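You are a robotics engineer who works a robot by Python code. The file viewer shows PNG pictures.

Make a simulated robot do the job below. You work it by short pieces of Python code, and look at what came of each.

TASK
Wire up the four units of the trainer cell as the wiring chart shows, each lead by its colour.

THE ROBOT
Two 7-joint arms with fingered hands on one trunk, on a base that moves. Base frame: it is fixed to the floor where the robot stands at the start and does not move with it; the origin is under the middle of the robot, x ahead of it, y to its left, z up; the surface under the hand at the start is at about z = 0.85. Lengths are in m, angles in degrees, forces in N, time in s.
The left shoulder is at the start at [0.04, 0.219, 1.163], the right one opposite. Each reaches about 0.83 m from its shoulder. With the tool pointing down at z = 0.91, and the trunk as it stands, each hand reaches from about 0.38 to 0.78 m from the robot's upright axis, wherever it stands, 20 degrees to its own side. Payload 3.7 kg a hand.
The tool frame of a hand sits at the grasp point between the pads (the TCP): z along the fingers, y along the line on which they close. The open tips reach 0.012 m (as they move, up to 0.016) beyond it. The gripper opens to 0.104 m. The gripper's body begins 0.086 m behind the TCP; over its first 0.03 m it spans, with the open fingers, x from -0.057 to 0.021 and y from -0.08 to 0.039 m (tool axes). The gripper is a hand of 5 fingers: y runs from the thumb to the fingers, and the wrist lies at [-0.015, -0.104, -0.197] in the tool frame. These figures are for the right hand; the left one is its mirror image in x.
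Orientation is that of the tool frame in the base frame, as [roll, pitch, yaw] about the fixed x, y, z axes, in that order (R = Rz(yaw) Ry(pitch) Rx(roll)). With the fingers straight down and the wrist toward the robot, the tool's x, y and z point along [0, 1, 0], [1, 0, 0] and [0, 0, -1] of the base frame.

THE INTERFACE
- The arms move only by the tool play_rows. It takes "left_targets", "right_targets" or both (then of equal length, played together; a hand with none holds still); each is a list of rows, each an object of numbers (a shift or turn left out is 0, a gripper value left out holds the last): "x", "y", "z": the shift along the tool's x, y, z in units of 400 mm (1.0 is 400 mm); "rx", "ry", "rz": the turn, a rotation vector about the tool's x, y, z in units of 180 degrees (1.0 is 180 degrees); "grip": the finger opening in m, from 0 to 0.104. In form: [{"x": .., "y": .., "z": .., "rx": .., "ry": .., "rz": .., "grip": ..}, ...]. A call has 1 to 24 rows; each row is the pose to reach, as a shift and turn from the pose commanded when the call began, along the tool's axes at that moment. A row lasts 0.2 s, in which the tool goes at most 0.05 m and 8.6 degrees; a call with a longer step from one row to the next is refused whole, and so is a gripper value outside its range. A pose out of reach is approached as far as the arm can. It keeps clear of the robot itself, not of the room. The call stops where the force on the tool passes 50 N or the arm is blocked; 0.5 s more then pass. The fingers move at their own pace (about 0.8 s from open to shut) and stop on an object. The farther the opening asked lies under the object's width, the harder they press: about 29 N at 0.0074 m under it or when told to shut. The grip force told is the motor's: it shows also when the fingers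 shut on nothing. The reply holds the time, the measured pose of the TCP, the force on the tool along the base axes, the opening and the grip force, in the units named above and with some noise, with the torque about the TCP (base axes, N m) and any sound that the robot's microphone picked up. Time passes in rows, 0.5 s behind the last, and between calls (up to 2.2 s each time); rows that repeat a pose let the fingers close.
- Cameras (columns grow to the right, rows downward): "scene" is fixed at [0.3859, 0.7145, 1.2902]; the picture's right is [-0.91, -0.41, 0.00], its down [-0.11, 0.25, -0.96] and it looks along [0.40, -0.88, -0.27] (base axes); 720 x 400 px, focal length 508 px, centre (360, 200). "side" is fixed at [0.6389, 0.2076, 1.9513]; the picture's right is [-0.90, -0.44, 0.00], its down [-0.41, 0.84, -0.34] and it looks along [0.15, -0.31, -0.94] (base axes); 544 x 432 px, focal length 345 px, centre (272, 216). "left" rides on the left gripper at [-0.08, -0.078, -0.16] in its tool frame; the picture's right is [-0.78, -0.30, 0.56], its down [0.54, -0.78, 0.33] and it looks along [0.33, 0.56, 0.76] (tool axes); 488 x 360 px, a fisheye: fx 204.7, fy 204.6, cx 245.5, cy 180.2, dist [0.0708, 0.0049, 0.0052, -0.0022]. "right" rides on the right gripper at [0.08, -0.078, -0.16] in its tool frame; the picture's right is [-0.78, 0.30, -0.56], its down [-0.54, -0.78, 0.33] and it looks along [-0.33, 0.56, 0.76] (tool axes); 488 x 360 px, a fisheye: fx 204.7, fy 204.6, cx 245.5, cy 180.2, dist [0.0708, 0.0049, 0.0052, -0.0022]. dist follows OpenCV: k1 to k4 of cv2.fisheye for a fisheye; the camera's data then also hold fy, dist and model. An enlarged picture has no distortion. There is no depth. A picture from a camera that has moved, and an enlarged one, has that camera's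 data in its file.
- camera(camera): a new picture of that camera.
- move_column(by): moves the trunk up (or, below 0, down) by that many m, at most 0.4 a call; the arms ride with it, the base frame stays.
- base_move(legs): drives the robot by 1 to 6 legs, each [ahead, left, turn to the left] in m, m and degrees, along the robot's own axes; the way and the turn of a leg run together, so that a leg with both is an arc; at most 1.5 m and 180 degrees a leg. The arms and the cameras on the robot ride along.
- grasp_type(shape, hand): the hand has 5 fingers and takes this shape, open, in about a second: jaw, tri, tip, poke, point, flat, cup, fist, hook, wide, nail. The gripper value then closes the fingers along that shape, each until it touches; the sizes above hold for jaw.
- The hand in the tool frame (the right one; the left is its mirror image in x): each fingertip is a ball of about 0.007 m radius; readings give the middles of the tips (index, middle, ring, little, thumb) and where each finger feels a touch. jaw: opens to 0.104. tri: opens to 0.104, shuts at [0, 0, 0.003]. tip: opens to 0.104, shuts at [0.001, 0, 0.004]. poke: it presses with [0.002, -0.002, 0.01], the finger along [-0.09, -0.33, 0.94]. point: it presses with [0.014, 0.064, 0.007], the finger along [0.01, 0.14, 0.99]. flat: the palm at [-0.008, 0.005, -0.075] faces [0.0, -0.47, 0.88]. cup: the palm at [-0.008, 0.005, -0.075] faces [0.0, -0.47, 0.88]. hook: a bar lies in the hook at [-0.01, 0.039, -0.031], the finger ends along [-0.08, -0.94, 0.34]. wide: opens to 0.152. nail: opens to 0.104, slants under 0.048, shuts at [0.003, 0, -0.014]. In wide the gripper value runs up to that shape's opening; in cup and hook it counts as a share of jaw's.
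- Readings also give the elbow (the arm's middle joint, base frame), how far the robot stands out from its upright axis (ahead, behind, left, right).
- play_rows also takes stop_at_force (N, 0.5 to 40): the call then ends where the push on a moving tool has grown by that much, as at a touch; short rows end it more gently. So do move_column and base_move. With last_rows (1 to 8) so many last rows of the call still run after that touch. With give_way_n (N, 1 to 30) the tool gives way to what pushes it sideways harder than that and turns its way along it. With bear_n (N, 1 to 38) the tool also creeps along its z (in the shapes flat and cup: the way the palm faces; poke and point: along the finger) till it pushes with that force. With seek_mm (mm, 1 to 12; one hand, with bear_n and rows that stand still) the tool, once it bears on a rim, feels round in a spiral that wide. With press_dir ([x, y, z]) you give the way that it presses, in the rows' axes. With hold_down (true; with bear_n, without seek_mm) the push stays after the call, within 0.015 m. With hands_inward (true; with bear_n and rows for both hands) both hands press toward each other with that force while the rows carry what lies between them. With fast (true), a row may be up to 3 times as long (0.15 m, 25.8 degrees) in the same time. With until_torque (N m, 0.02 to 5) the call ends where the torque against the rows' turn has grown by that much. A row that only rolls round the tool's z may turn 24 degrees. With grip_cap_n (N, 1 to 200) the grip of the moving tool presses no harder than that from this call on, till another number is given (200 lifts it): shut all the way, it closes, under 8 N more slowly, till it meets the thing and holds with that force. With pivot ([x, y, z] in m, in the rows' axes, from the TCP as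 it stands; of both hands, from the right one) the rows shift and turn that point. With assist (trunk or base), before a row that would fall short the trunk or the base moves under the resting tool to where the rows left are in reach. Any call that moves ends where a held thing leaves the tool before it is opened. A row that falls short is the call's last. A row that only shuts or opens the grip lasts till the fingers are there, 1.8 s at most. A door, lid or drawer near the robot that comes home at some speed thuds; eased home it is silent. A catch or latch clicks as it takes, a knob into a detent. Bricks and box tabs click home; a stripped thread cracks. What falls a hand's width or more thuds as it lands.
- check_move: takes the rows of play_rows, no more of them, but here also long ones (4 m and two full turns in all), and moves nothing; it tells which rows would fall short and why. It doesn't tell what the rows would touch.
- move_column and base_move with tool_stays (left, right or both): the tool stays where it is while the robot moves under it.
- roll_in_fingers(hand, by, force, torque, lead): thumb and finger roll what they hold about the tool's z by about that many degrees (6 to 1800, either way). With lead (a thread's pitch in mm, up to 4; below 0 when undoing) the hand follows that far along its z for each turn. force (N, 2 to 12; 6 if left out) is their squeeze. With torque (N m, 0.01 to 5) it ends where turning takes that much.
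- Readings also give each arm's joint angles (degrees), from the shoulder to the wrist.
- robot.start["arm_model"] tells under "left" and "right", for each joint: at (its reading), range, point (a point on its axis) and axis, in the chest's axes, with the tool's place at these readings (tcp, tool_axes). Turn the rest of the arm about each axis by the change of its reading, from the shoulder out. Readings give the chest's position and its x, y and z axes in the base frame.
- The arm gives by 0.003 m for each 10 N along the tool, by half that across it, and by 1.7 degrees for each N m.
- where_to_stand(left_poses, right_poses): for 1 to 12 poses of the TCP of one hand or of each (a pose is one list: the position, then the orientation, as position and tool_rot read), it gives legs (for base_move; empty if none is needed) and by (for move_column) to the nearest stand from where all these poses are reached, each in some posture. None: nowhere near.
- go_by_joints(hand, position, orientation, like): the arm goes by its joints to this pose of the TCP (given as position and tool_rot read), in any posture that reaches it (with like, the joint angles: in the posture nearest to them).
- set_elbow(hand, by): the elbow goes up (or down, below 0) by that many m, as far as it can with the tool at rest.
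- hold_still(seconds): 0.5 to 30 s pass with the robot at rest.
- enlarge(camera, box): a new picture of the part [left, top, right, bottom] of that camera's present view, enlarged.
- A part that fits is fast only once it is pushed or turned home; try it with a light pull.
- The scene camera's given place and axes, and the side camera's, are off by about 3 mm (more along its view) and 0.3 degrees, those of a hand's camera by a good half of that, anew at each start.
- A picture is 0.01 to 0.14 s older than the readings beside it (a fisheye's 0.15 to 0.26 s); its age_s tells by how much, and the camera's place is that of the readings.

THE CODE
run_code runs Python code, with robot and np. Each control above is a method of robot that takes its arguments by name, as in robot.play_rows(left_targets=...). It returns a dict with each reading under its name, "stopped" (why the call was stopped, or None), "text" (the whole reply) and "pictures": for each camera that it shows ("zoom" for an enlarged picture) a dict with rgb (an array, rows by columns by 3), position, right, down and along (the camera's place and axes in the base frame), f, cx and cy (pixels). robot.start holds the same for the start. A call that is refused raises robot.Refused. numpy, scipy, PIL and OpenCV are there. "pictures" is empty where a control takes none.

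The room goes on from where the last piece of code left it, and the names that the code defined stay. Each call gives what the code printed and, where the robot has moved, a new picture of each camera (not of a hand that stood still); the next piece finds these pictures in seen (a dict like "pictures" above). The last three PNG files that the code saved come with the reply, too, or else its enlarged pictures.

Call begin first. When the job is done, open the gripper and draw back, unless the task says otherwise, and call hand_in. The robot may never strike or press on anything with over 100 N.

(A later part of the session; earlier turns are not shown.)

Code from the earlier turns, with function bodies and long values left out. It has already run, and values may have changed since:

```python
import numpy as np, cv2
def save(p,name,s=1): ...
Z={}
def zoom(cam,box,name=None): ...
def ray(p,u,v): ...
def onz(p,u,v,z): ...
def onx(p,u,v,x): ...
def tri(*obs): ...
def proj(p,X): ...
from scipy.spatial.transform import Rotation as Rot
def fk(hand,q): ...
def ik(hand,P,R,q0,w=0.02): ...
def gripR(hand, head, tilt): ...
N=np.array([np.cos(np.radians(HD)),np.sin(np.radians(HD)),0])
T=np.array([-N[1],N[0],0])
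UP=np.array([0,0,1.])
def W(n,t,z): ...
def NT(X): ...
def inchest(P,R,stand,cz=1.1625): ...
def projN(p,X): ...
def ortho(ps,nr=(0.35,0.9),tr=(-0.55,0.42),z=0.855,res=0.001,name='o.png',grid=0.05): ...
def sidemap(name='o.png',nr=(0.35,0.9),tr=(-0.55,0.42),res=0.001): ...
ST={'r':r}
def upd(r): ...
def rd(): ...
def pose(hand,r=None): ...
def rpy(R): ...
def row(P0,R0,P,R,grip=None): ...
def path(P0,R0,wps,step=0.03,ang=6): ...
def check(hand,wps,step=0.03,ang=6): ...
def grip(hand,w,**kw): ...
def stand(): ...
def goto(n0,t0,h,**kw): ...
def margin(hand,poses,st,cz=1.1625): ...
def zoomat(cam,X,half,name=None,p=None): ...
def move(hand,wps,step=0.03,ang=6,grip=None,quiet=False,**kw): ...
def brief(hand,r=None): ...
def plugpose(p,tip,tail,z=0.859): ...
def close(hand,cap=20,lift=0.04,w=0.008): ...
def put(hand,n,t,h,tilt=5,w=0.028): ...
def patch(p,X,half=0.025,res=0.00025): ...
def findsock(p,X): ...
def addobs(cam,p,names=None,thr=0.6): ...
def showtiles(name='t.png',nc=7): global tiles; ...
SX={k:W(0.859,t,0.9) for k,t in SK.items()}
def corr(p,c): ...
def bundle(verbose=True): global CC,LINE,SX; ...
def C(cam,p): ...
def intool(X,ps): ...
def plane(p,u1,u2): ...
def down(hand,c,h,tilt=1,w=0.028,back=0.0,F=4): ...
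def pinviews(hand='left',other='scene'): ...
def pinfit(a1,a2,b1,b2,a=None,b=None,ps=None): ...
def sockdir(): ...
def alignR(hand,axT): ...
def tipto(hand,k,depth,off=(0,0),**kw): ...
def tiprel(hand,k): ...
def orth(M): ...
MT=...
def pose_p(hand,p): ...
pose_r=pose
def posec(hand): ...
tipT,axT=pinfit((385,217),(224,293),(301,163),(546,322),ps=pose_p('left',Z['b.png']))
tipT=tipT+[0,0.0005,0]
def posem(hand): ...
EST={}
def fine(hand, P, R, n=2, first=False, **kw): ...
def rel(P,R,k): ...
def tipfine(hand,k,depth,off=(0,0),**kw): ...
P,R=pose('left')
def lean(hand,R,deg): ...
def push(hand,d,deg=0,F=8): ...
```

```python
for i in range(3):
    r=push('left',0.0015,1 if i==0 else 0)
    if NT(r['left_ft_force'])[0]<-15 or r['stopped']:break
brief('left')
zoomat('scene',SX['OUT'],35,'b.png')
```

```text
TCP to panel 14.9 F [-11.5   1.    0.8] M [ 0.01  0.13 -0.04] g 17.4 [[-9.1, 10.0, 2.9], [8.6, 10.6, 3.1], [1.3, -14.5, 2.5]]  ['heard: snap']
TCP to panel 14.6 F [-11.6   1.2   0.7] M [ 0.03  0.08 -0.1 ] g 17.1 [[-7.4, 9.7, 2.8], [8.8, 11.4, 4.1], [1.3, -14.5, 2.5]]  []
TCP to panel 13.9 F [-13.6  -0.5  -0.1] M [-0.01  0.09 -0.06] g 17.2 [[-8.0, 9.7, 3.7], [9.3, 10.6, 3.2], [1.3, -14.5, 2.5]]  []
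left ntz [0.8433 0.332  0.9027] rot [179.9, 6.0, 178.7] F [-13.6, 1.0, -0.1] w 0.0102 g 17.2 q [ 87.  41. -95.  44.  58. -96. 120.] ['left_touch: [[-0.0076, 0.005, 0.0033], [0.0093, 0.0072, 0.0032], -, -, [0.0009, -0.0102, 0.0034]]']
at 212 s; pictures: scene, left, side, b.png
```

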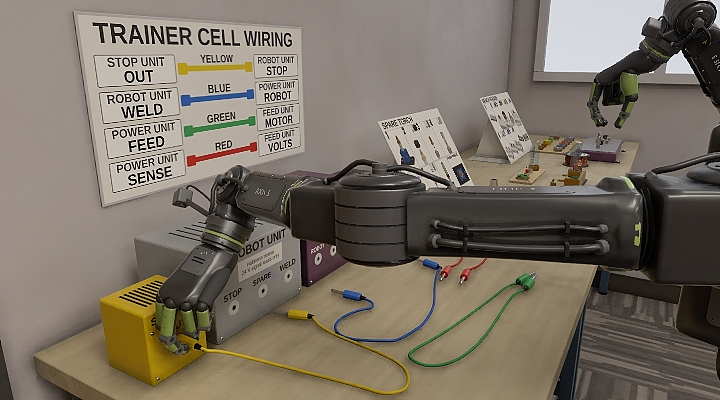

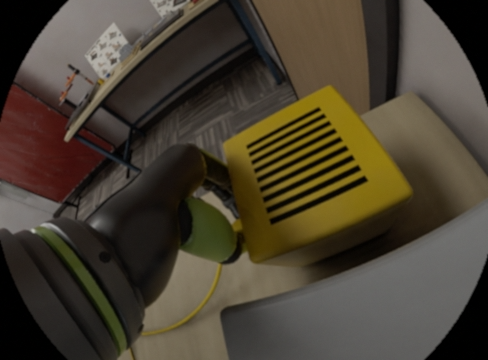

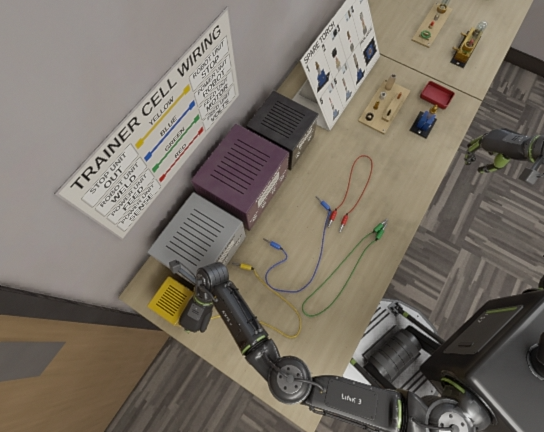

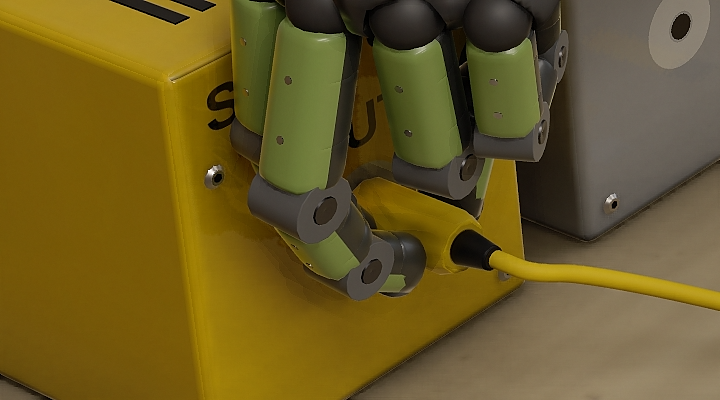

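```python
def release(hand,w=0.028):
    push(hand,-0.003,0,F=30)
    grip(hand,w)
    P,R=pose(hand)
    move(hand,[(P-0.008*N+[0,0,0.012],R),(P-0.02*N+[0,0,0.04],R)],step=0.006,quiet=True)
    return P,R
P,R=release('left')
move('left',[(W(0.72,0.24,0.97),gripR('left',-10,10))],step=0.02);rd()
pa=C('left',zoomat('left',SX['OUT']-0.015*N,40,'a.png'));pb=C('scene',zoomat('scene',SX['OUT']-0.015*N,35,'b.png'));pc=C('left',zoomat('left',W(0.78,0.12,0.858),50,'c.png'))
```

```text
TCP to panel 14.6 F [-10.1   1.4   1.2] M [-0.    0.03 -0.07] g 17.3 [[-8.0, 9.7, 3.7], [9.3, 10.6, 3.2], [1.3, -14.5, 2.5]]  []
left ntz [0.8419 0.3325 0.903 ] rot [179.9, 6.3, 178.7] F [0.3, 0.4, 0.2] w 0.0284 g 0.1 q [ 87.  42. -95.  47.  58. -97. 121.] []
left ntz [0.7211 0.2405 0.9701] rot [179.7, 9.7, 169.9] F [0.7, 0.1, 0.1] w 0.0284 g 0.0 q [ 102.   54. -104.   97.   68. -112.  147.] []
at 220 s; pictures: scene, left, side, a.png, b.png, c.png
```

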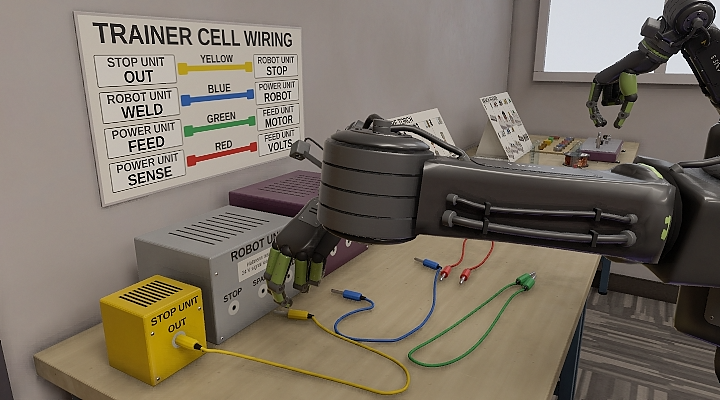

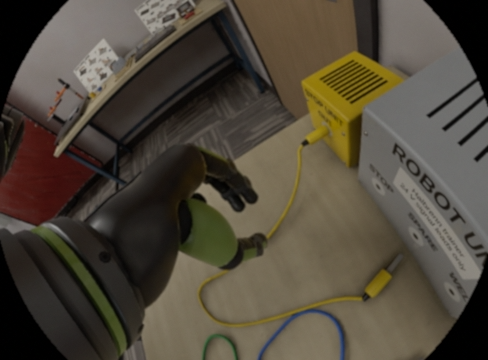

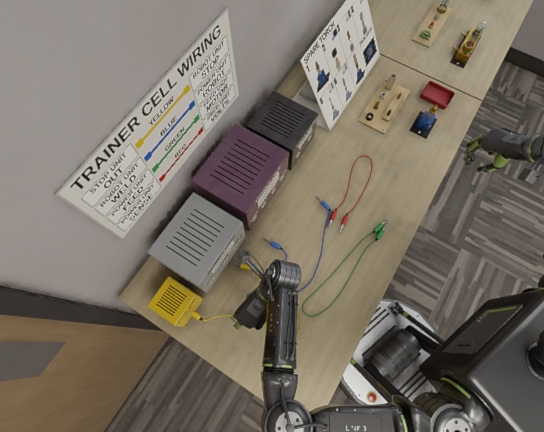

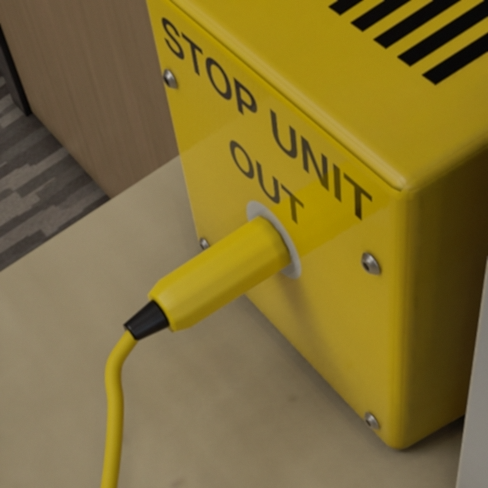

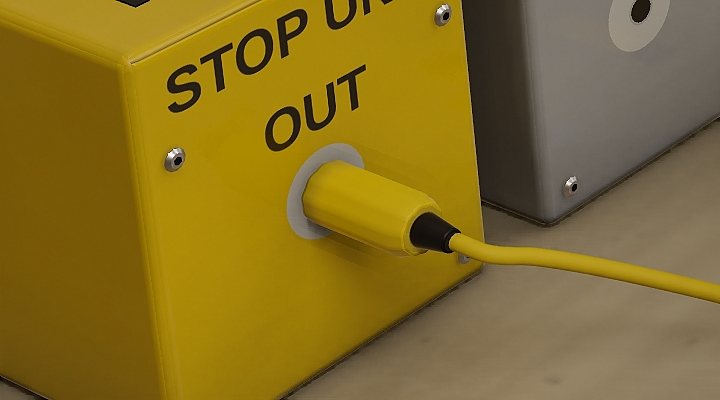

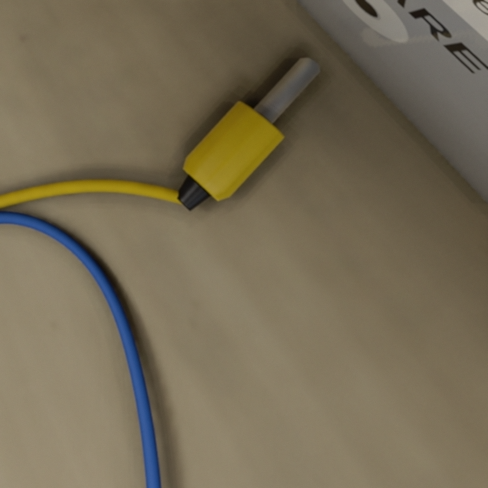

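```python
X,e=tri((pa,133,331),(pb,455,240));print('tail',(X-SX['OUT'])@sockdir(),NT(X),e)
c2,h2=plugpose(pc,(312,63),(185,200),0.858)
def clear(hand,P,R):
    cam=P+R@MT[hand][0];wr=P+R@np.array([0.015 if hand=='left' else -0.015,-0.104,-0.197]);print('cam',NT(cam),'wrist',NT(wr))
for hh,tl in [(h2,1),(0,1),(h2,15),(5,15)]: clear('left',c2+[0,0,0.004],gripR('left',hh,tl))
zoomat('scene',pose('left')[0]+pose('left')[1]@MT['left'][0],35,'a.png')
```

```text
tail -0.04324336123322591 [0.8149 0.3287 0.8991] [0.0003, 0.0003]
len 0.0711 centre ntz [0.8014 0.1255 0.858 ] head 11.3
cam [0.8986 0.0744 1.0234] wrist [0.8152 0.0208 1.0587]
cam [0.8867 0.0564 1.0234] wrist [0.7944 0.0201 1.0587]
cam [0.8591 0.0619 1.0373] wrist [0.7703 0.0066 1.0484]
cam [0.8518 0.056  1.0373] wrist [0.7575 0.0107 1.0484]
at 220 s; pictures: a.png
```

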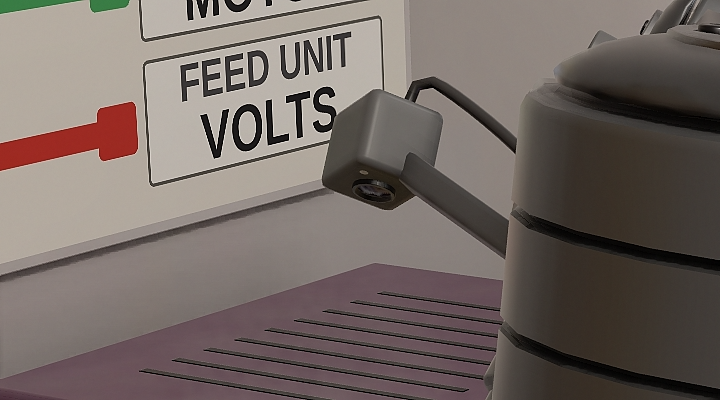

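```python
def slide(hand,c,h,n,t,h2,tilt=15,w=0.03,cap=5):
    zz=down(hand,c,h,tilt=tilt,w=w,F=2.5)
    P,R=pose(hand)
    grip(hand,0.009,grip_cap_n=cap)
    z=P[2]+0.0015
    move(hand,[(P+[0,0,0.0015],R),(W(n,t,z),gripR(hand,h2,tilt))],step=0.008,ang=4)
    grip(hand,0.03,grip_cap_n=18)
    P,R=pose(hand);move(hand,[(P+[0,0,0.04],R)],step=0.015,quiet=True)
slide('left',c2,h2-3,0.745,0.185,-10)
move('left',[(W(0.72,0.2,0.94),gripR('left',-10,3))],step=0.015);rd()
pc=C('left',zoomat('left',W(0.755,0.18,0.858),45,'c.png'))
```

```text
!! err 0.0079 stopped in row 10 (left hand): the force on the tool changed by as much as was asked; the commanded pose now lies on the row's line, as far along as t
left ntz [0.7994 0.1243 0.8647] rot [-179.8, 15.0, -171.7] F [0.9, -0.7, 0.6] w 0.0298 g 0.2 q [  88.   20. -107.   49.   72. -102.  158.] ['left_touch: [-, [0.0127, 0.0198, 0.0121], -, -, -]']
left ntz [0.7996 0.1245 0.865 ] rot [-179.7, 15.0, -171.6] F [0.2, 0.3, 1.7] w 0.0102 g 5.1 q [  88.   20. -107.   50.   72. -102.  158.] ['left_touch: [[-0.0085, 0.0063, 0.0062], [0.0091, 0.0058, 0.0053], -, -, [0.0008, -0.0086, 0.0048]]']
left ntz [0.7463 0.1859 0.866 ] rot [179.9, 15.1, 169.9] F [-0.9, -0.2, -0.5] w 0.0109 g 5.5 q [  92.   43. -111.   89.   63.  -98.  160.] ['left_touch: [[-0.0079, 0.0049, 0.0058], [0.0088, 0.0054, 0.004], -, -, [0.0009, -0.009, 0.0053]]']
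left ntz [0.7456 0.186  0.866 ] rot [179.9, 15.0, 170.0] F [0.0, 0.7, -0.9] w 0.0313 g 0.1 q [  92.   43. -111.   89.   64.  -99.  160.] []
left ntz [0.7192 0.1996 0.9398] rot [180.0, 3.1, 169.9] F [-0.2, 0.1, 0.0] w 0.0313 g 0.0 q [ 101.   45. -108.   89.   76. -110.  147.] []
at 235 s; pictures: scene, left, side, c.png
```

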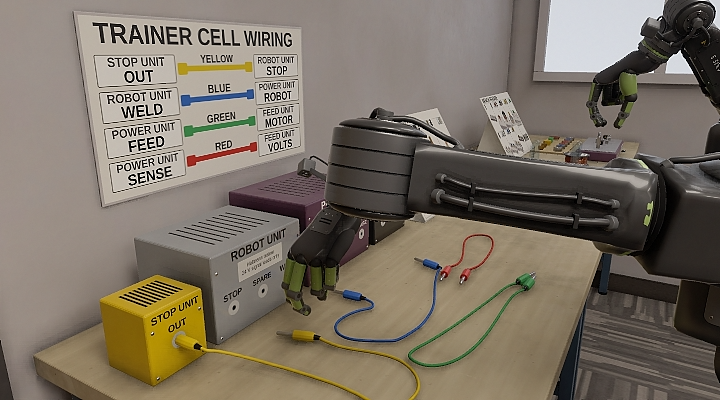

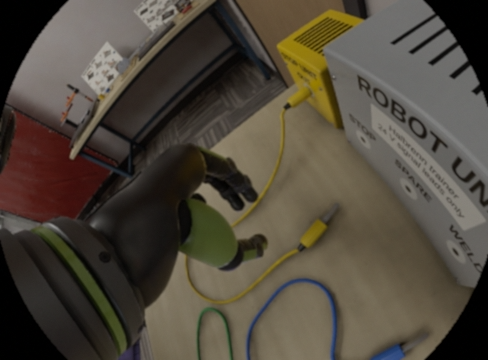

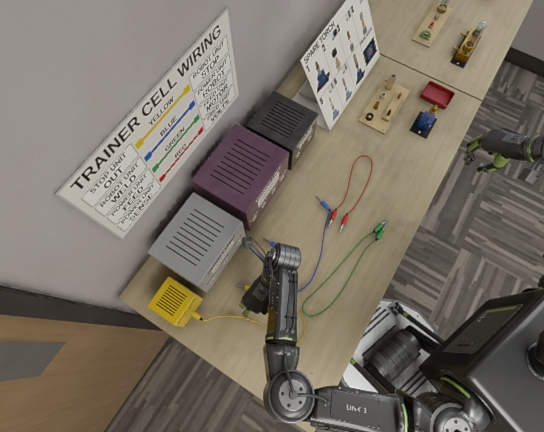

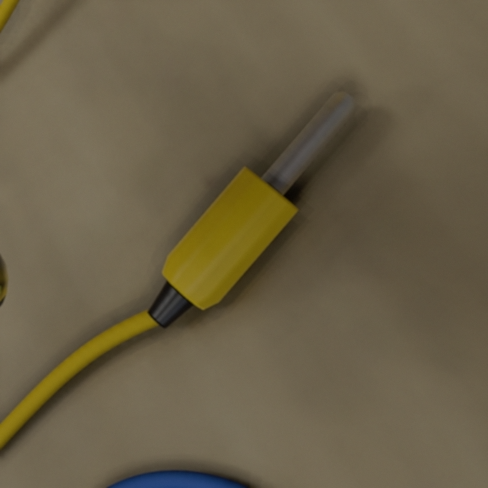

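```python
def pose(hand,r=None):
    return pose_r(hand,r) if r is not None else posem(hand)
def pick(hand,c,h,w=0.028,back=0.002):
    zz=down(hand,c,h,tilt=1,w=w,back=back)
    if zz>0.8642: print('too high',zz);return False
    upd(robot.play_rows(**{hand+'_targets':[{'z':0.0008/0.4}]*2}))
    grip(hand,0.008,grip_cap_n=16)
    P,R=pose(hand)
    move(hand,[(P+[0,0,0.012],R)],step=0.004,quiet=True)
    grip(hand,0.006,grip_cap_n=17);print(np.round(np.array(ST['r'][hand+'_fingertips'])[[0,1,4]]*1000,1).tolist())
    return True
c2,h2=plugpose(pc,(348,97),(156,319),0.858)
check('left',[(c2+[0,0,0.06],gripR('left',h2,1)),(c2+[0,0,0.005],None)])
clear('left',c2+[0,0,0.004],gripR('left',h2,1))
if pick('left',c2,h2):
    move('left',[(W(0.745,0.19,0.895),gripR('left',8,22))],step=0.015);rd();pinviews()
```

```text
len 0.0731 centre ntz [0.7544 0.1769 0.858 ] head 12.4
every row is in reach
left fingertips at the last pose, as now bent (base frame): [[0.773, 0.116, 0.86], [0.755, 0.112, 0.859], [0.745, 0.08, 0.918], [0.734, 0.077, 0.925], [0.774, 0.07, 0.861]]
cam [0.8525 0.1278 1.0234] wrist [0.7703 0.0725 1.0587]
!! err 0.0059 stopped in row 11 (left hand): the force on the tool changed by as much as was asked; the commanded pose now lies on the row's line, as far along as t
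left ntz [0.7528 0.1757 0.8627] rot [-179.9, 1.0, -167.8] F [-0.3, 0.0, 1.5] w 0.0271 g 0.0 q [  93.   29. -115.   57.   88. -104.  154.] ['left_touch: [-, -, -, -, [-0.0037, -0.0246, 0.0117]]']
left ntz [0.7516 0.1753 0.8619] rot [-179.9, 0.9, -167.7] F [-0.6, -0.1, 1.4] w 0.0159 g 16.1 q [  92.   29. -115.   57.   88. -104.  154.] ['left_touch: [[-0.0078, 0.0099, 0.0043], [0.008, 0.0084, 0.0018], -, -, [-0.0011, -0.0075, 0.002]]']
left ntz [0.7522 0.1758 0.8729] rot [-179.9, 0.9, -167.7] F [0.8, -0.2, -0.9] w 0.0159 g 17.0 q [  94.   30. -115.   58.   89. -105.  154.] ['left_touch: [[-0.0094, 0.0087, 0.0025], [0.0083, 0.0093, 0.0014], -, -, [-0.0018, -0.0069, 0.0021]]']
[[-8.7, 12.8, 3.5], [8.0, 14.8, 2.8], [-1.2, -12.3, 2.6]]
left ntz [0.7435 0.1895 0.8953] rot [179.8, 21.9, -171.8] F [0.5, -0.4, -0.1] w 0.0158 g 16.8 q [  85.   41.  -96.   85.   60. -114.  173.] ['left_touch: [[-0.0096, 0.0087, 0.003], [0.0073, 0.0094, 0.0019], -, -, [-0.0013, -0.007, 0.0016]]']
at 246 s; pictures: scene, left, side, b.png, c.png
```

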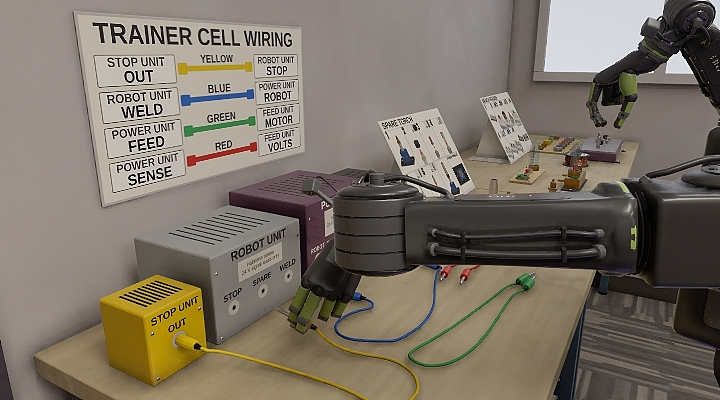

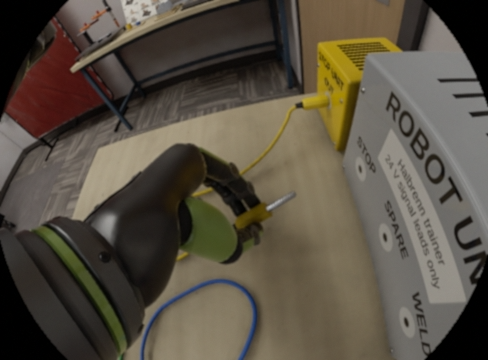

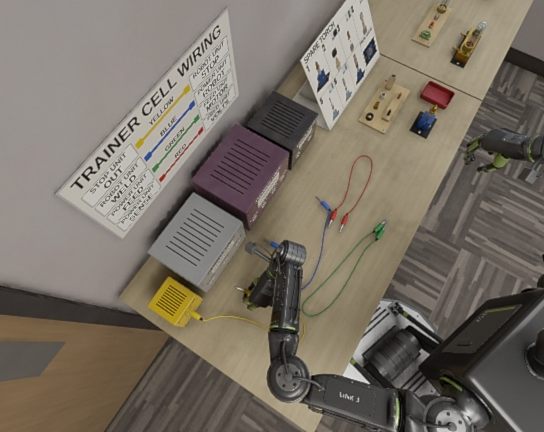

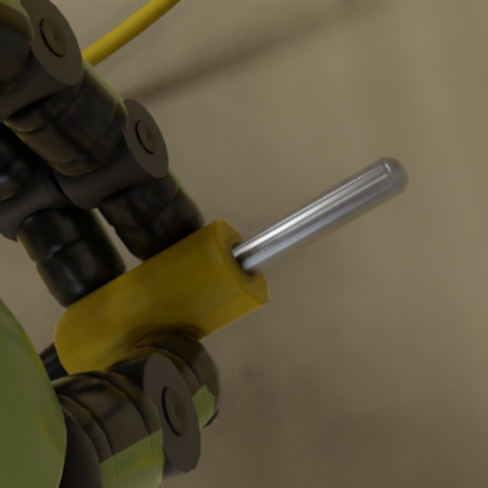

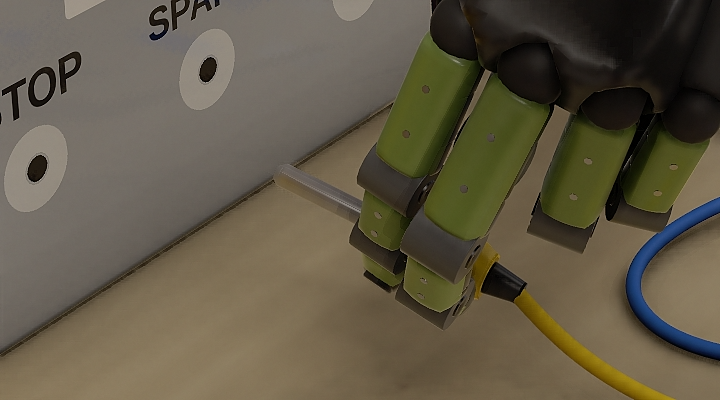

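```python
def fitpin(hand,a1,a2,b1,b2):
    global tipT,axT
    pp=pose_p(hand,Z['b.png'])
    tipT,axT=pinfit(a1,a2,b1,b2,ps=pp)
def heard(r): return [l for l in r['text'].split('\n') if 'heard' in l]
def enter(hand,k):
    tipto(hand,k,-0.035,step=0.012,ang=4)
    tipfine(hand,k,-0.022,first=True)
    for d in (-0.017,-0.013,-0.010,-0.007,-0.004): tipfine(hand,k,d)
    r=tipfine(hand,k,0.008,step=0.001,stop_at_force=4)
    return not r['stopped'] and abs(NT(r[hand+'_ft_force'])[0])<3
def seat(hand,k):
    for d in (0.013,0.017,0.020):
        r=tipfine(hand,k,d,step=0.001,stop_at_force=8)
        if r['stopped']:return False
    snapped=0
    for i,(d,l) in enumerate([(0.001,4),(0.003,1),(0.003,1),(0.002,0),(0.002,0),(0.0015,0),(0.0015,0),(0.0015,0),(0.0015,0),(0.0015,0),(0.0015,0)]):
        r=push(hand,d,l);F=-NT(r[hand+'_ft_force'])[0]
        if snapped: snapped+=1
        elif any('snap' in s for s in heard(r)): snapped=1
        if r['stopped'] or F>17 or (snapped>=2 and F>13) or snapped>=3:break
    brief(hand)
    return snapped>0
fitpin('left',(398,172),(241,258),(279,173),(521,292))
if enter('left','STOP'):
    ok=seat('left','STOP');print(ok)
zoomat('scene',SX['STOP'],35,'b.png');zoomat('side',SX['STOP'],36,'c.png')
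```

```text
tip [-0.0485  0.0002  0.0055] [0.0001, 0.0001] axis [-0.9986 -0.0175  0.0503] pitch 2.9 yaw -1.0 at x=0 [0.     0.001  0.0031]
left ntz [0.7749 0.219  0.9027] rot [-179.9, 3.1, 174.7] F [0.5, -0.3, 0.3] w 0.0155 g 17.6 q [  88.   41.  -96.   70.   64. -109.  137.] ['left_touch: [[-0.0089, 0.0086, 0.0028], [0.0079, 0.0086, 0.0013], -, -, [-0.0007, -0.0062, 0.0012]]']
depth cmd -22.0 meas [-20.7  -0.5   0.9] est [-21.4  -0.3   0.4] F [-0.4  0.3 -0.1] g 17.1  []
depth cmd -17.0 meas [-16.9   1.   -0. ] est [-17.    0.3  -0. ] F [-0.9  1.1 -0.7] g 17.1  []
depth cmd -13.0 meas [-13.8   1.   -0.7] est [-13.2   0.2  -0.2] F [ 0.5 -0.6 -0.4] g 17.0  []
depth cmd -10.0 meas [-10.1   0.4   0.6] est [-10.    0.1   0.1] F [ 0.1  0.3 -0.5] g 17.2  []
depth cmd -7.0 meas [-7.2  0.1 -0.1] est [-7.  0. -0.] F [-0.9 -1.4 -0.6] g 17.0  []
depth cmd -4.0 meas [-3.5 -1.2 -0.5] est [-3.9 -0.2 -0.1] F [ 0.3  0.4 -0.3] g 17.3  []
depth cmd 8.0 meas [ 7.6 -0.7 -0.2] est [ 7.9 -0.1 -0. ] F [-0.2  0.1 -0.5] g 17.1  []
depth cmd 13.0 meas [10.9  0.8 -0.7] est [12.6  0.2 -0.1] F [-2.4 -0.7 -0.4] g 17.0  []
depth cmd 17.0 meas [17.3 -0.  -0.3] est [17.1 -0.  -0.1] F [-3.   0.6 -1.2] g 16.7  []
depth cmd 20.0 meas [18.8  0.7 -0.1] est [19.8  0.1 -0. ] F [-5.9  0.2 -0.3] g 17.3  []
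TCP to panel 29.2 F [-6.7  1.  -0.9] M [-0.01  0.07 -0.01] g 17.4 [[-8.4, 13.1, 2.7], [9.2, 14.4, 2.6], [0.1, -12.6, 2.2]]  []
TCP to panel 27.3 F [-9.8  0.7  1.8] M [0.03 0.08 0.02] g 16.8 [[-8.4, 13.1, 2.7], [9.3, 13.7, 3.4], [0.1, -12.6, 2.2]]  []
TCP to panel 25.3 F [-11.6   0.1  -0.1] M [0.   0.05 0.03] g 16.8 [[-8.4, 13.1, 2.7], [9.3, 13.7, 3.4], [0.9, -12.1, 1.8]]  []
TCP to panel 22.6 F [-10.1   0.2   0.1] M [-0.01  0.05  0.02] g 16.8 [[-8.4, 13.1, 2.7], [10.1, 13.5, 3.0], [0.9, -12.1, 1.8]]  []
TCP to panel 20.8 F [-8.5 -1.   0.3] M [ 0.01  0.06 -0.03] g 17.1 [[-8.4, 13.1, 2.7], [10.1, 13.5, 3.0], [-0.6, -12.1, 2.0]]  []
TCP to panel 19.1 F [-8.5  0.3  0.5] M [-0.04  0.05 -0.03] g 16.9 [[-8.4, 13.1, 2.7], [10.1, 13.5, 3.0], [-0.6, -12.1, 2.0]]  []
TCP to panel 17.8 F [-9.8 -0.3 -0.2] M [-0.03  0.07 -0.03] g 17.0 [[-8.4, 13.1, 2.7], [10.1, 13.5, 3.0], [-0.6, -12.1, 2.0]]  []
TCP to panel 16.4 F [-9.3  0.4  0.4] M [-0.02  0.06  0.02] g 17.1 [[-8.4, 13.1, 2.7], [10.1, 13.5, 3.0], [-0.6, -12.1, 2.0]]  ['heard: snap']
TCP to panel 14.8 F [-11.8   0.6  -0.8] M [-0.03  0.07 -0.01] g 17.2 [[-8.4, 13.1, 2.7], [10.1, 13.5, 3.0], [-0.6, -12.1, 2.0]]  []
TCP to panel 14.4 F [-13.5   0.4  -0.2] M [0.01 0.05 0.02] g 17.1 [[-8.4, 13.1, 2.7], [10.1, 13.5, 3.0], [-0.6, -12.1, 2.0]]  []
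left ntz [0.844  0.2206 0.9046] rot [179.9, 8.2, 175.4] F [-13.4, 1.9, -0.2] w 0.0158 g 17.1 q [  87.   31.  -95.   47.   59. -100.  128.] ['left_touch: [[-0.0074, 0.0077, 0.0043], [0.0101, 0.0092, 0.0034], -, -, [0.0, -0.0077, 0.0017]]']
True
at 266 s; pictures: scene, left, side, b.png, c.png
```

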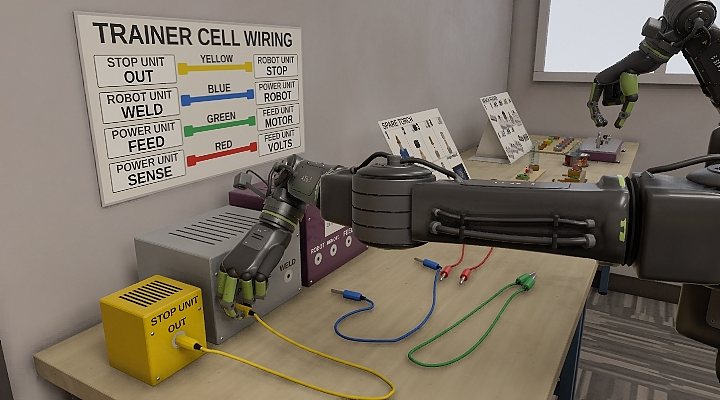

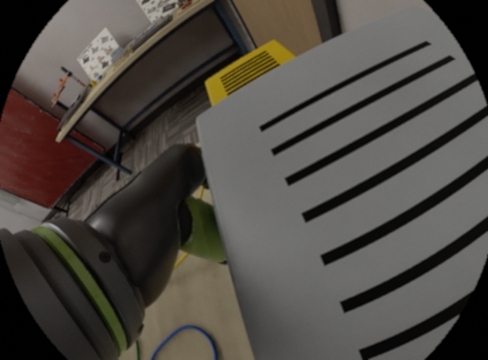

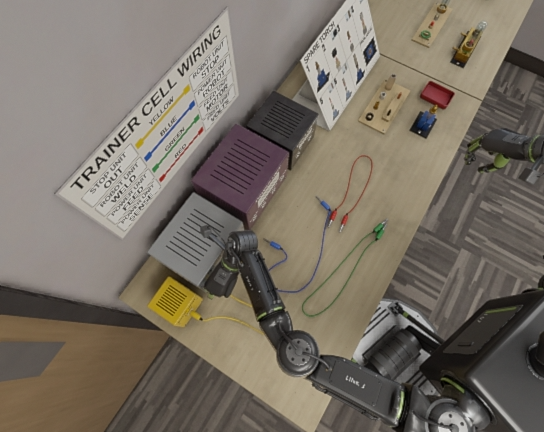

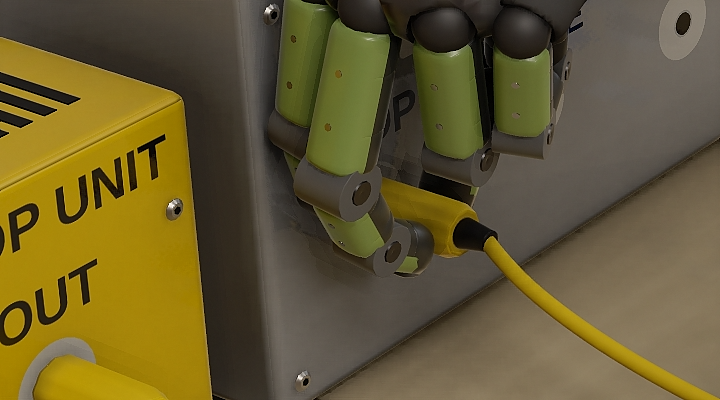

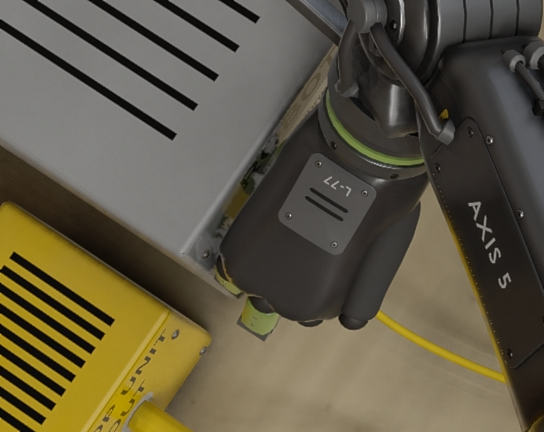

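```python
release('left')
move('left',[(W(0.72,0.17,0.97),gripR('left',-12,8))],step=0.02);rd()
pa=C('left',zoomat('left',SX['STOP']-0.015*N,40,'a.png'));pb=C('scene',zoomat('scene',SX['STOP']-0.015*N,35,'b.png'))
goto(0.135,-0.13,-20)
move('left',[(W(0.72,0.04,0.95),gripR('left',-10,3))],step=0.015);rd()
pc=C('left',zoomat('left',W(0.765,0.02,0.858),45,'c.png'))
addobs('left',zoomat('left',SX['WELD'],40),['WELD']);addobs('left',zoomat('left',SX['ROBOT'],40),['ROBOT'])
```

```text
TCP to panel 15.4 F [-10.9  -0.3  -0.1] M [-0.04  0.05 -0.02] g 17.2 [[-8.4, 13.1, 2.7], [10.1, 13.5, 3.0], [-0.6, -12.1, 2.0]]  []
left ntz [0.8418 0.2201 0.9036] rot [180.0, 8.3, 175.2] F [0.8, -0.2, 0.4] w 0.0272 g 0.0 q [  87.   32.  -95.   49.   59. -101.  129.] []
left ntz [0.7205 0.1707 0.9724] rot [-179.8, 8.2, 167.8] F [0.4, 0.1, 0.2] w 0.0269 g 0.1 q [ 105.   43. -109.   92.   76. -110.  151.] []
stand [  0.136  -0.126 -19.85 ] None
left ntz [0.7206 0.0411 0.9492] rot [-179.8, 3.3, 170.0] F [-0.1, -0.3, 0.2] w 0.0269 g 0.0 q [ 108.   45. -117.   92.   82. -106.  149.] []
left WELD [0.8592 0.0772 0.9017] 0.87
left ROBOT [ 0.8596 -0.0169  0.9023] 0.9
at 278 s; pictures: scene, right, left, side, a.png, b.png, c.png
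```

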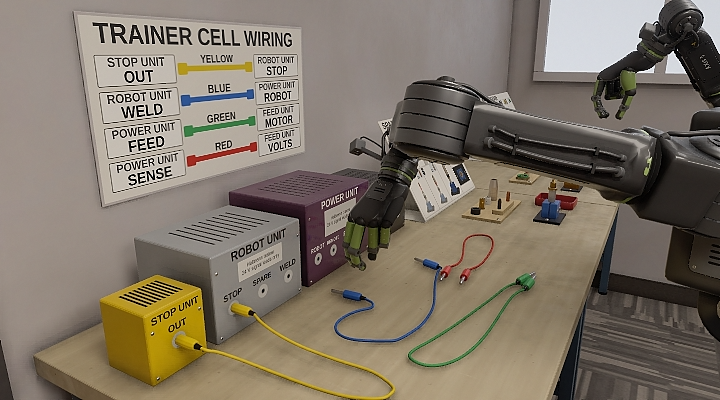

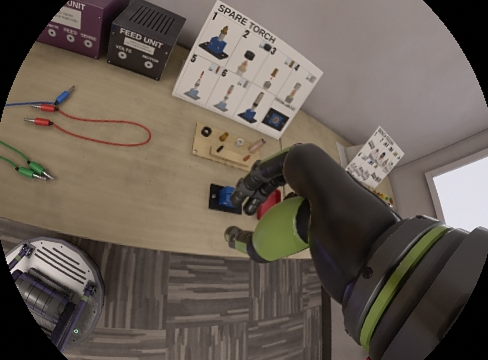

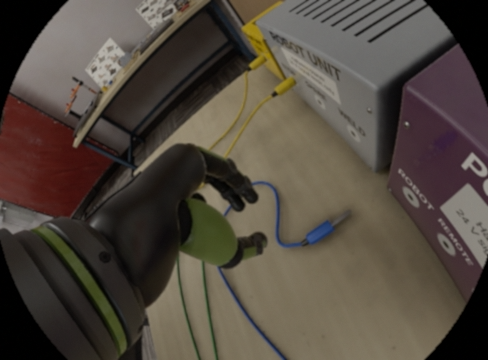

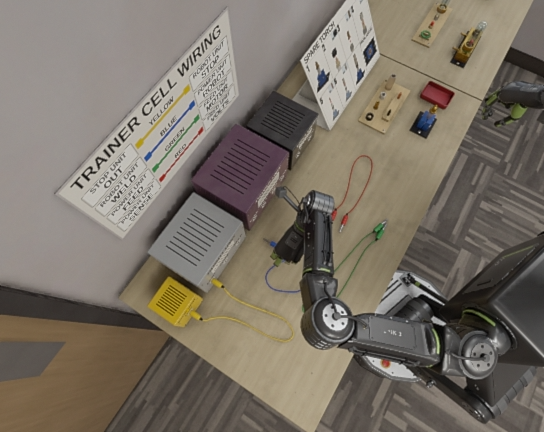

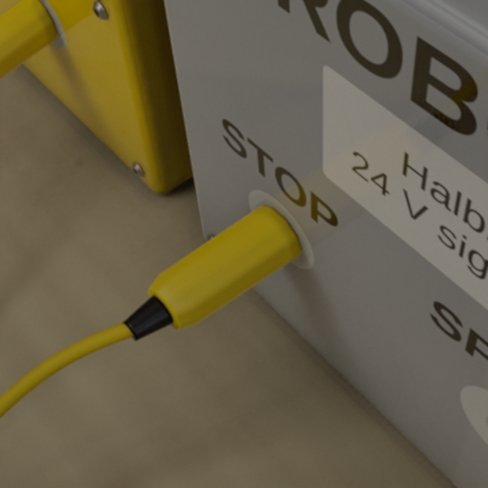

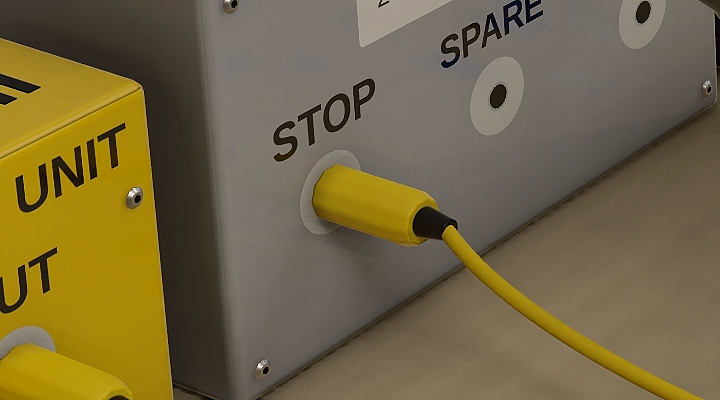

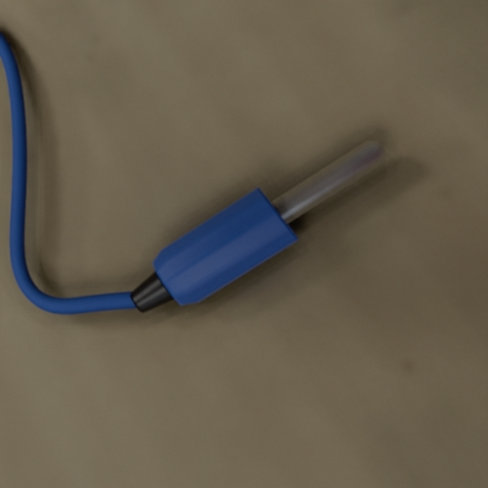

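```python
X,e=tri((pa,129,331),(pb,450,231));print('tail',(X-SX['STOP'])@sockdir(),NT(X),e)
bundle()
c2,h2=plugpose(pc,(379,147),(136,300),0.858)
clear('left',c2+[0,0,0.004],gripR('left',h2,1))
if pick('left',c2,h2):
    move('left',[(W(0.745,0.07,0.895),gripR('left',8,22))],step=0.015);rd();pinviews()
```

```text
tail -0.042166237721704775 [0.8164 0.2194 0.8991] [0.0005, 0.0005]
line [ 0.0009  0.0003  0.0047 -0.0004] 0.26978882754008804 rms 0.24609097027313429
scene [-0.0826 -0.3567  3.7955] [-0.0436 -0.2028  0.0408]
side [ 0.5344 -0.3945  3.2478] [ 0.0581  0.0892 -0.029 ]
left [-0.0561 -0.3121  0.7515] [ 0.1237 -0.006  -0.1079]
right [-0.4755  0.1586 -0.9919] [-0.0191  0.0937 -0.1257]
[[-0.08  0.03 -0.35  0.06  0.01 -0.09]
 [ 0.67 -0.37  0.16  0.09  0.06 -0.03]
 [ 0.39  0.12 -0.28 -0.07  0.09 -0.02]
 [-0.34 -0.09  0.39  0.04 -0.12  0.01]
 [-0.51  0.21  0.12 -0.01 -0.07  0.04]
 [-0.04  0.03  0.14 -0.05  0.01 -0.08]
 [-0.03 -0.   -0.2   0.03  0.08 -0.02]]
len 0.0727 centre ntz [0.7611 0.0154 0.858 ] head -3.4
cam [ 0.8422 -0.0586  1.0234] wrist [ 0.748  -0.0894  1.0587]
!! err 0.0054 stopped in row 11 (left hand): the force on the tool changed by as much as was asked; the commanded pose now lies on the row's line, as far along as t
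left ntz [0.7601 0.0151 0.8635] rot [-179.9, 1.3, 176.6] F [-1.0, 0.1, 1.6] w 0.0277 g 0.1 q [  95.   33. -117.   69.   82. -100.  148.] ['left_touch: [-, [0.0125, 0.0185, 0.0118], -, -, -]']
left ntz [0.7598 0.0145 0.8625] rot [-179.7, 1.4, 176.6] F [-0.5, -1.3, 2.6] w 0.0101 g 9.2 q [  95.   33. -117.   69.   82. -100.  148.] ['left_touch: [[-0.0094, 0.0063, 0.0041], [0.0094, 0.0057, 0.0035], -, -, [-0.0004, -0.0111, 0.006]]']
left ntz [0.7605 0.0151 0.8731] rot [179.9, 1.2, 176.5] F [0.0, -1.2, -0.6] w 0.0095 g 15.2 q [  96.   33. -116.   70.   82. -101.  148.] ['left_touch: [[-0.0093, 0.0058, 0.0045], [0.008, 0.0062, 0.0032], -, -, [0.001, -0.0104, 0.003]]']
[[-8.7, 9.5, 4.2], [7.6, 11.2, 3.9], [0.5, -15.7, 3.2]]
left ntz [0.744  0.0706 0.8948] rot [179.9, 21.6, -172.1] F [0.2, 0.5, 0.1] w 0.0097 g 14.5 q [  86.   48.  -98.   91.   60. -112.  172.] ['left_touch: [[-0.0095, 0.0048, 0.004], [0.0077, 0.0061, 0.0032], -, -, [-0.0008, -0.0103, 0.0031]]']
at 288 s; pictures: scene, left, side, b.png, c.png
```

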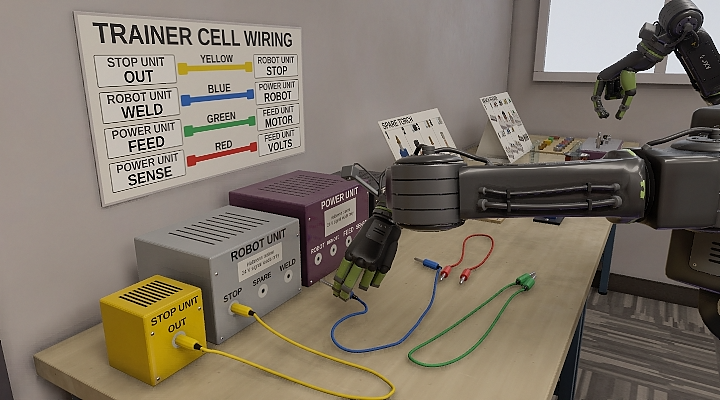

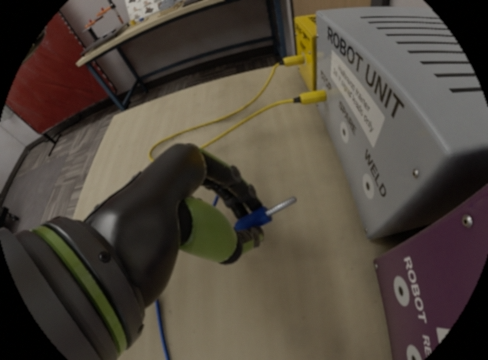

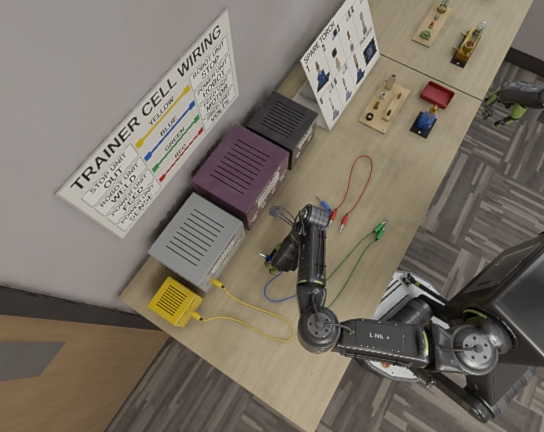

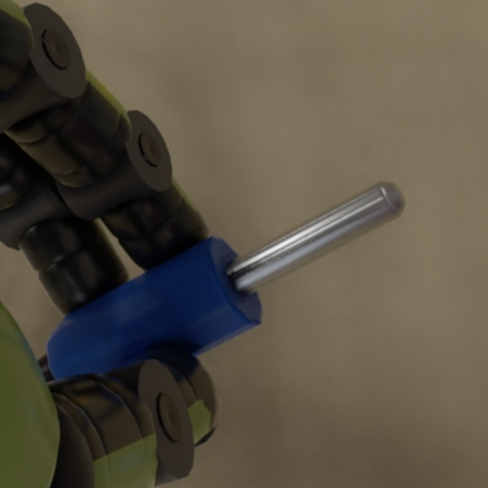

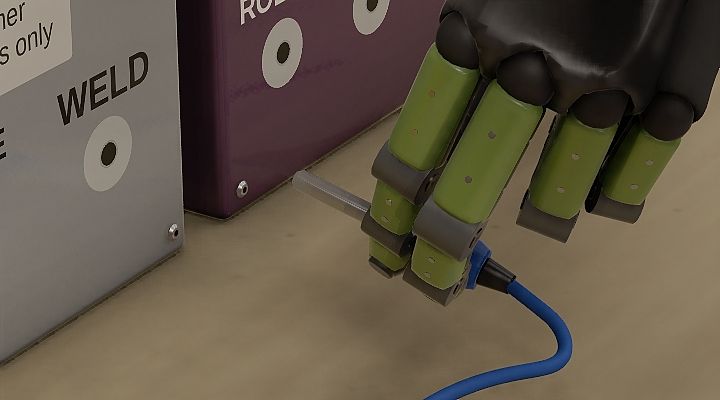

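```python
fitpin('left',(395,197),(236,278),(296,178),(512,286))
if abs(tipT[2]-axT[2]*tipT[0]/axT[0]-0.0035)<0.002 and enter('left','WELD'):
    ok=seat('left','WELD');print(ok)
zoomat('scene',SX['WELD'],35,'b.png');zoomat('side',SX['WELD'],36,'c.png')
```

```text
tip [-0.0473 -0.004   0.0059] [0.001, 0.001] axis [-0.9982 -0.047   0.037 ] pitch 2.1 yaw -2.7 at x=0 [ 0.     -0.0017  0.0042]
left ntz [0.7787 0.0814 0.905 ] rot [-179.7, 2.5, 176.7] F [-0.2, 0.1, -0.1] w 0.0097 g 15.1 q [  89.   44.  -97.   72.   66. -109.  139.] ['left_touch: [[-0.0091, 0.0051, 0.0039], [0.0074, 0.0059, 0.0031], -, -, [0.0006, -0.01, 0.0027]]']
depth cmd -22.0 meas [-22.4   1.   -0.8] est [-22.2   0.5  -0.4] F [-0.7  0.  -0.4] g 15.3  []
depth cmd -17.0 meas [-17.1  -0.1  -0.2] est [-17.   -0.   -0.1] F [ 1.1  0.3 -0.1] g 16.1  []
depth cmd -13.0 meas [-12.6   0.    0. ] est [-12.9   0.    0. ] F [0.5 0.4 0.2] g 15.9  []
depth cmd -10.0 meas [-10.3   1.1  -0.6] est [-10.1   0.2  -0.1] F [-0.9  0.4 -0.1] g 15.9  []
depth cmd -7.0 meas [-7.4  0.3  0.6] est [-7.1  0.1  0.1] F [-0.8  0.2 -0.8] g 15.9  []
depth cmd -4.0 meas [-3.7 -1.1 -0.1] est [-3.9 -0.2 -0. ] F [-1.   0.4  0.1] g 16.6  []
depth cmd 8.0 meas [ 6.6  0.  -0.3] est [ 7.7  0.  -0.1] F [ 0.3 -0.6 -0.6] g 14.2  []
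depth cmd 13.0 meas [11.3 -0.6  0.8] est [12.7 -0.1  0.2] F [-1.7  0.3 -0.5] g 14.6  []
depth cmd 17.0 meas [15.8  0.2  0.2] est [16.8  0.   0. ] F [-2.8  0.4 -0.2] g 14.6  []
depth cmd 20.0 meas [18.9  0.2 -0.3] est [19.8  0.  -0.1] F [-5.3  1.   0.4] g 16.7  []
TCP to panel 27.8 F [-5.8  0.4  0. ] M [-0.02  0.06 -0.05] g 14.2 [[-8.2, 9.6, 4.4], [8.5, 10.6, 3.7], [1.7, -15.8, 2.8]]  []
TCP to panel 26.6 F [-10.    1.6   0.5] M [-0.02  0.09 -0.03] g 15.3 [[-7.9, 9.2, 4.5], [7.9, 9.9, 3.0], [2.4, -15.6, 3.3]]  []
TCP to panel 22.8 F [-11.1   1.8   0.8] M [0.03 0.05 0.  ] g 13.2 [[-7.9, 9.2, 4.5], [7.9, 9.9, 3.0], [2.3, -15.5, 3.9]]  []
TCP to panel 21.5 F [-10.9   1.7  -0.1] M [-0.02  0.05 -0.03] g 15.0 [[-7.6, 10.0, 3.0], [9.2, 10.3, 4.0], [1.8, -14.5, 2.9]]  []
TCP to panel 20.4 F [-11.    1.2   0.3] M [-0.02  0.11 -0.06] g 13.2 [[-7.9, 10.1, 4.5], [10.2, 9.7, 4.3], [1.8, -14.5, 2.9]]  []
TCP to panel 17.8 F [-10.4   0.4   0.1] M [-0.01  0.07 -0.07] g 14.2 [[-7.3, 9.3, 3.0], [9.6, 9.7, 2.6], [1.8, -14.5, 2.9]]  []
TCP to panel 17.0 F [-9.8  1.5  0.5] M [ 0.03  0.09 -0.07] g 17.0 [[-8.5, 8.3, 2.8], [9.0, 9.7, 3.1], [1.6, -14.3, 2.8]]  []
TCP to panel 15.7 F [-10.4   2.1  -0.7] M [ 0.01  0.07 -0.05] g 15.9 [[-8.0, 9.2, 3.2], [9.0, 9.7, 3.1], [1.6, -14.3, 2.8]]  ['heard: snap']
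TCP to panel 15.4 F [-12.    1.6   0.5] M [ 0.02  0.09 -0.04] g 15.3 [[-8.0, 9.2, 3.2], [9.0, 9.7, 3.1], [1.6, -14.3, 2.8]]  []
TCP to panel 15.3 F [-15.2   2.2   0.4] M [-0.03  0.1  -0.04] g 15.4 [[-7.7, 9.2, 2.9], [9.0, 9.7, 3.1], [2.1, -15.6, 2.6]]  []
left ntz [0.8441 0.0819 0.9046] rot [-180.0, 7.6, 176.7] F [-14.9, 3.8, 0.4] w 0.01 g 15.4 q [  88.   35.  -97.   50.   60. -100.  130.] ['left_touch: [[-0.0068, 0.0044, 0.0036], [0.009, 0.0062, 0.003], -, -, [0.0017, -0.0098, 0.003]]']
True
at 310 s; pictures: scene, left, side, b.png, c.png
```

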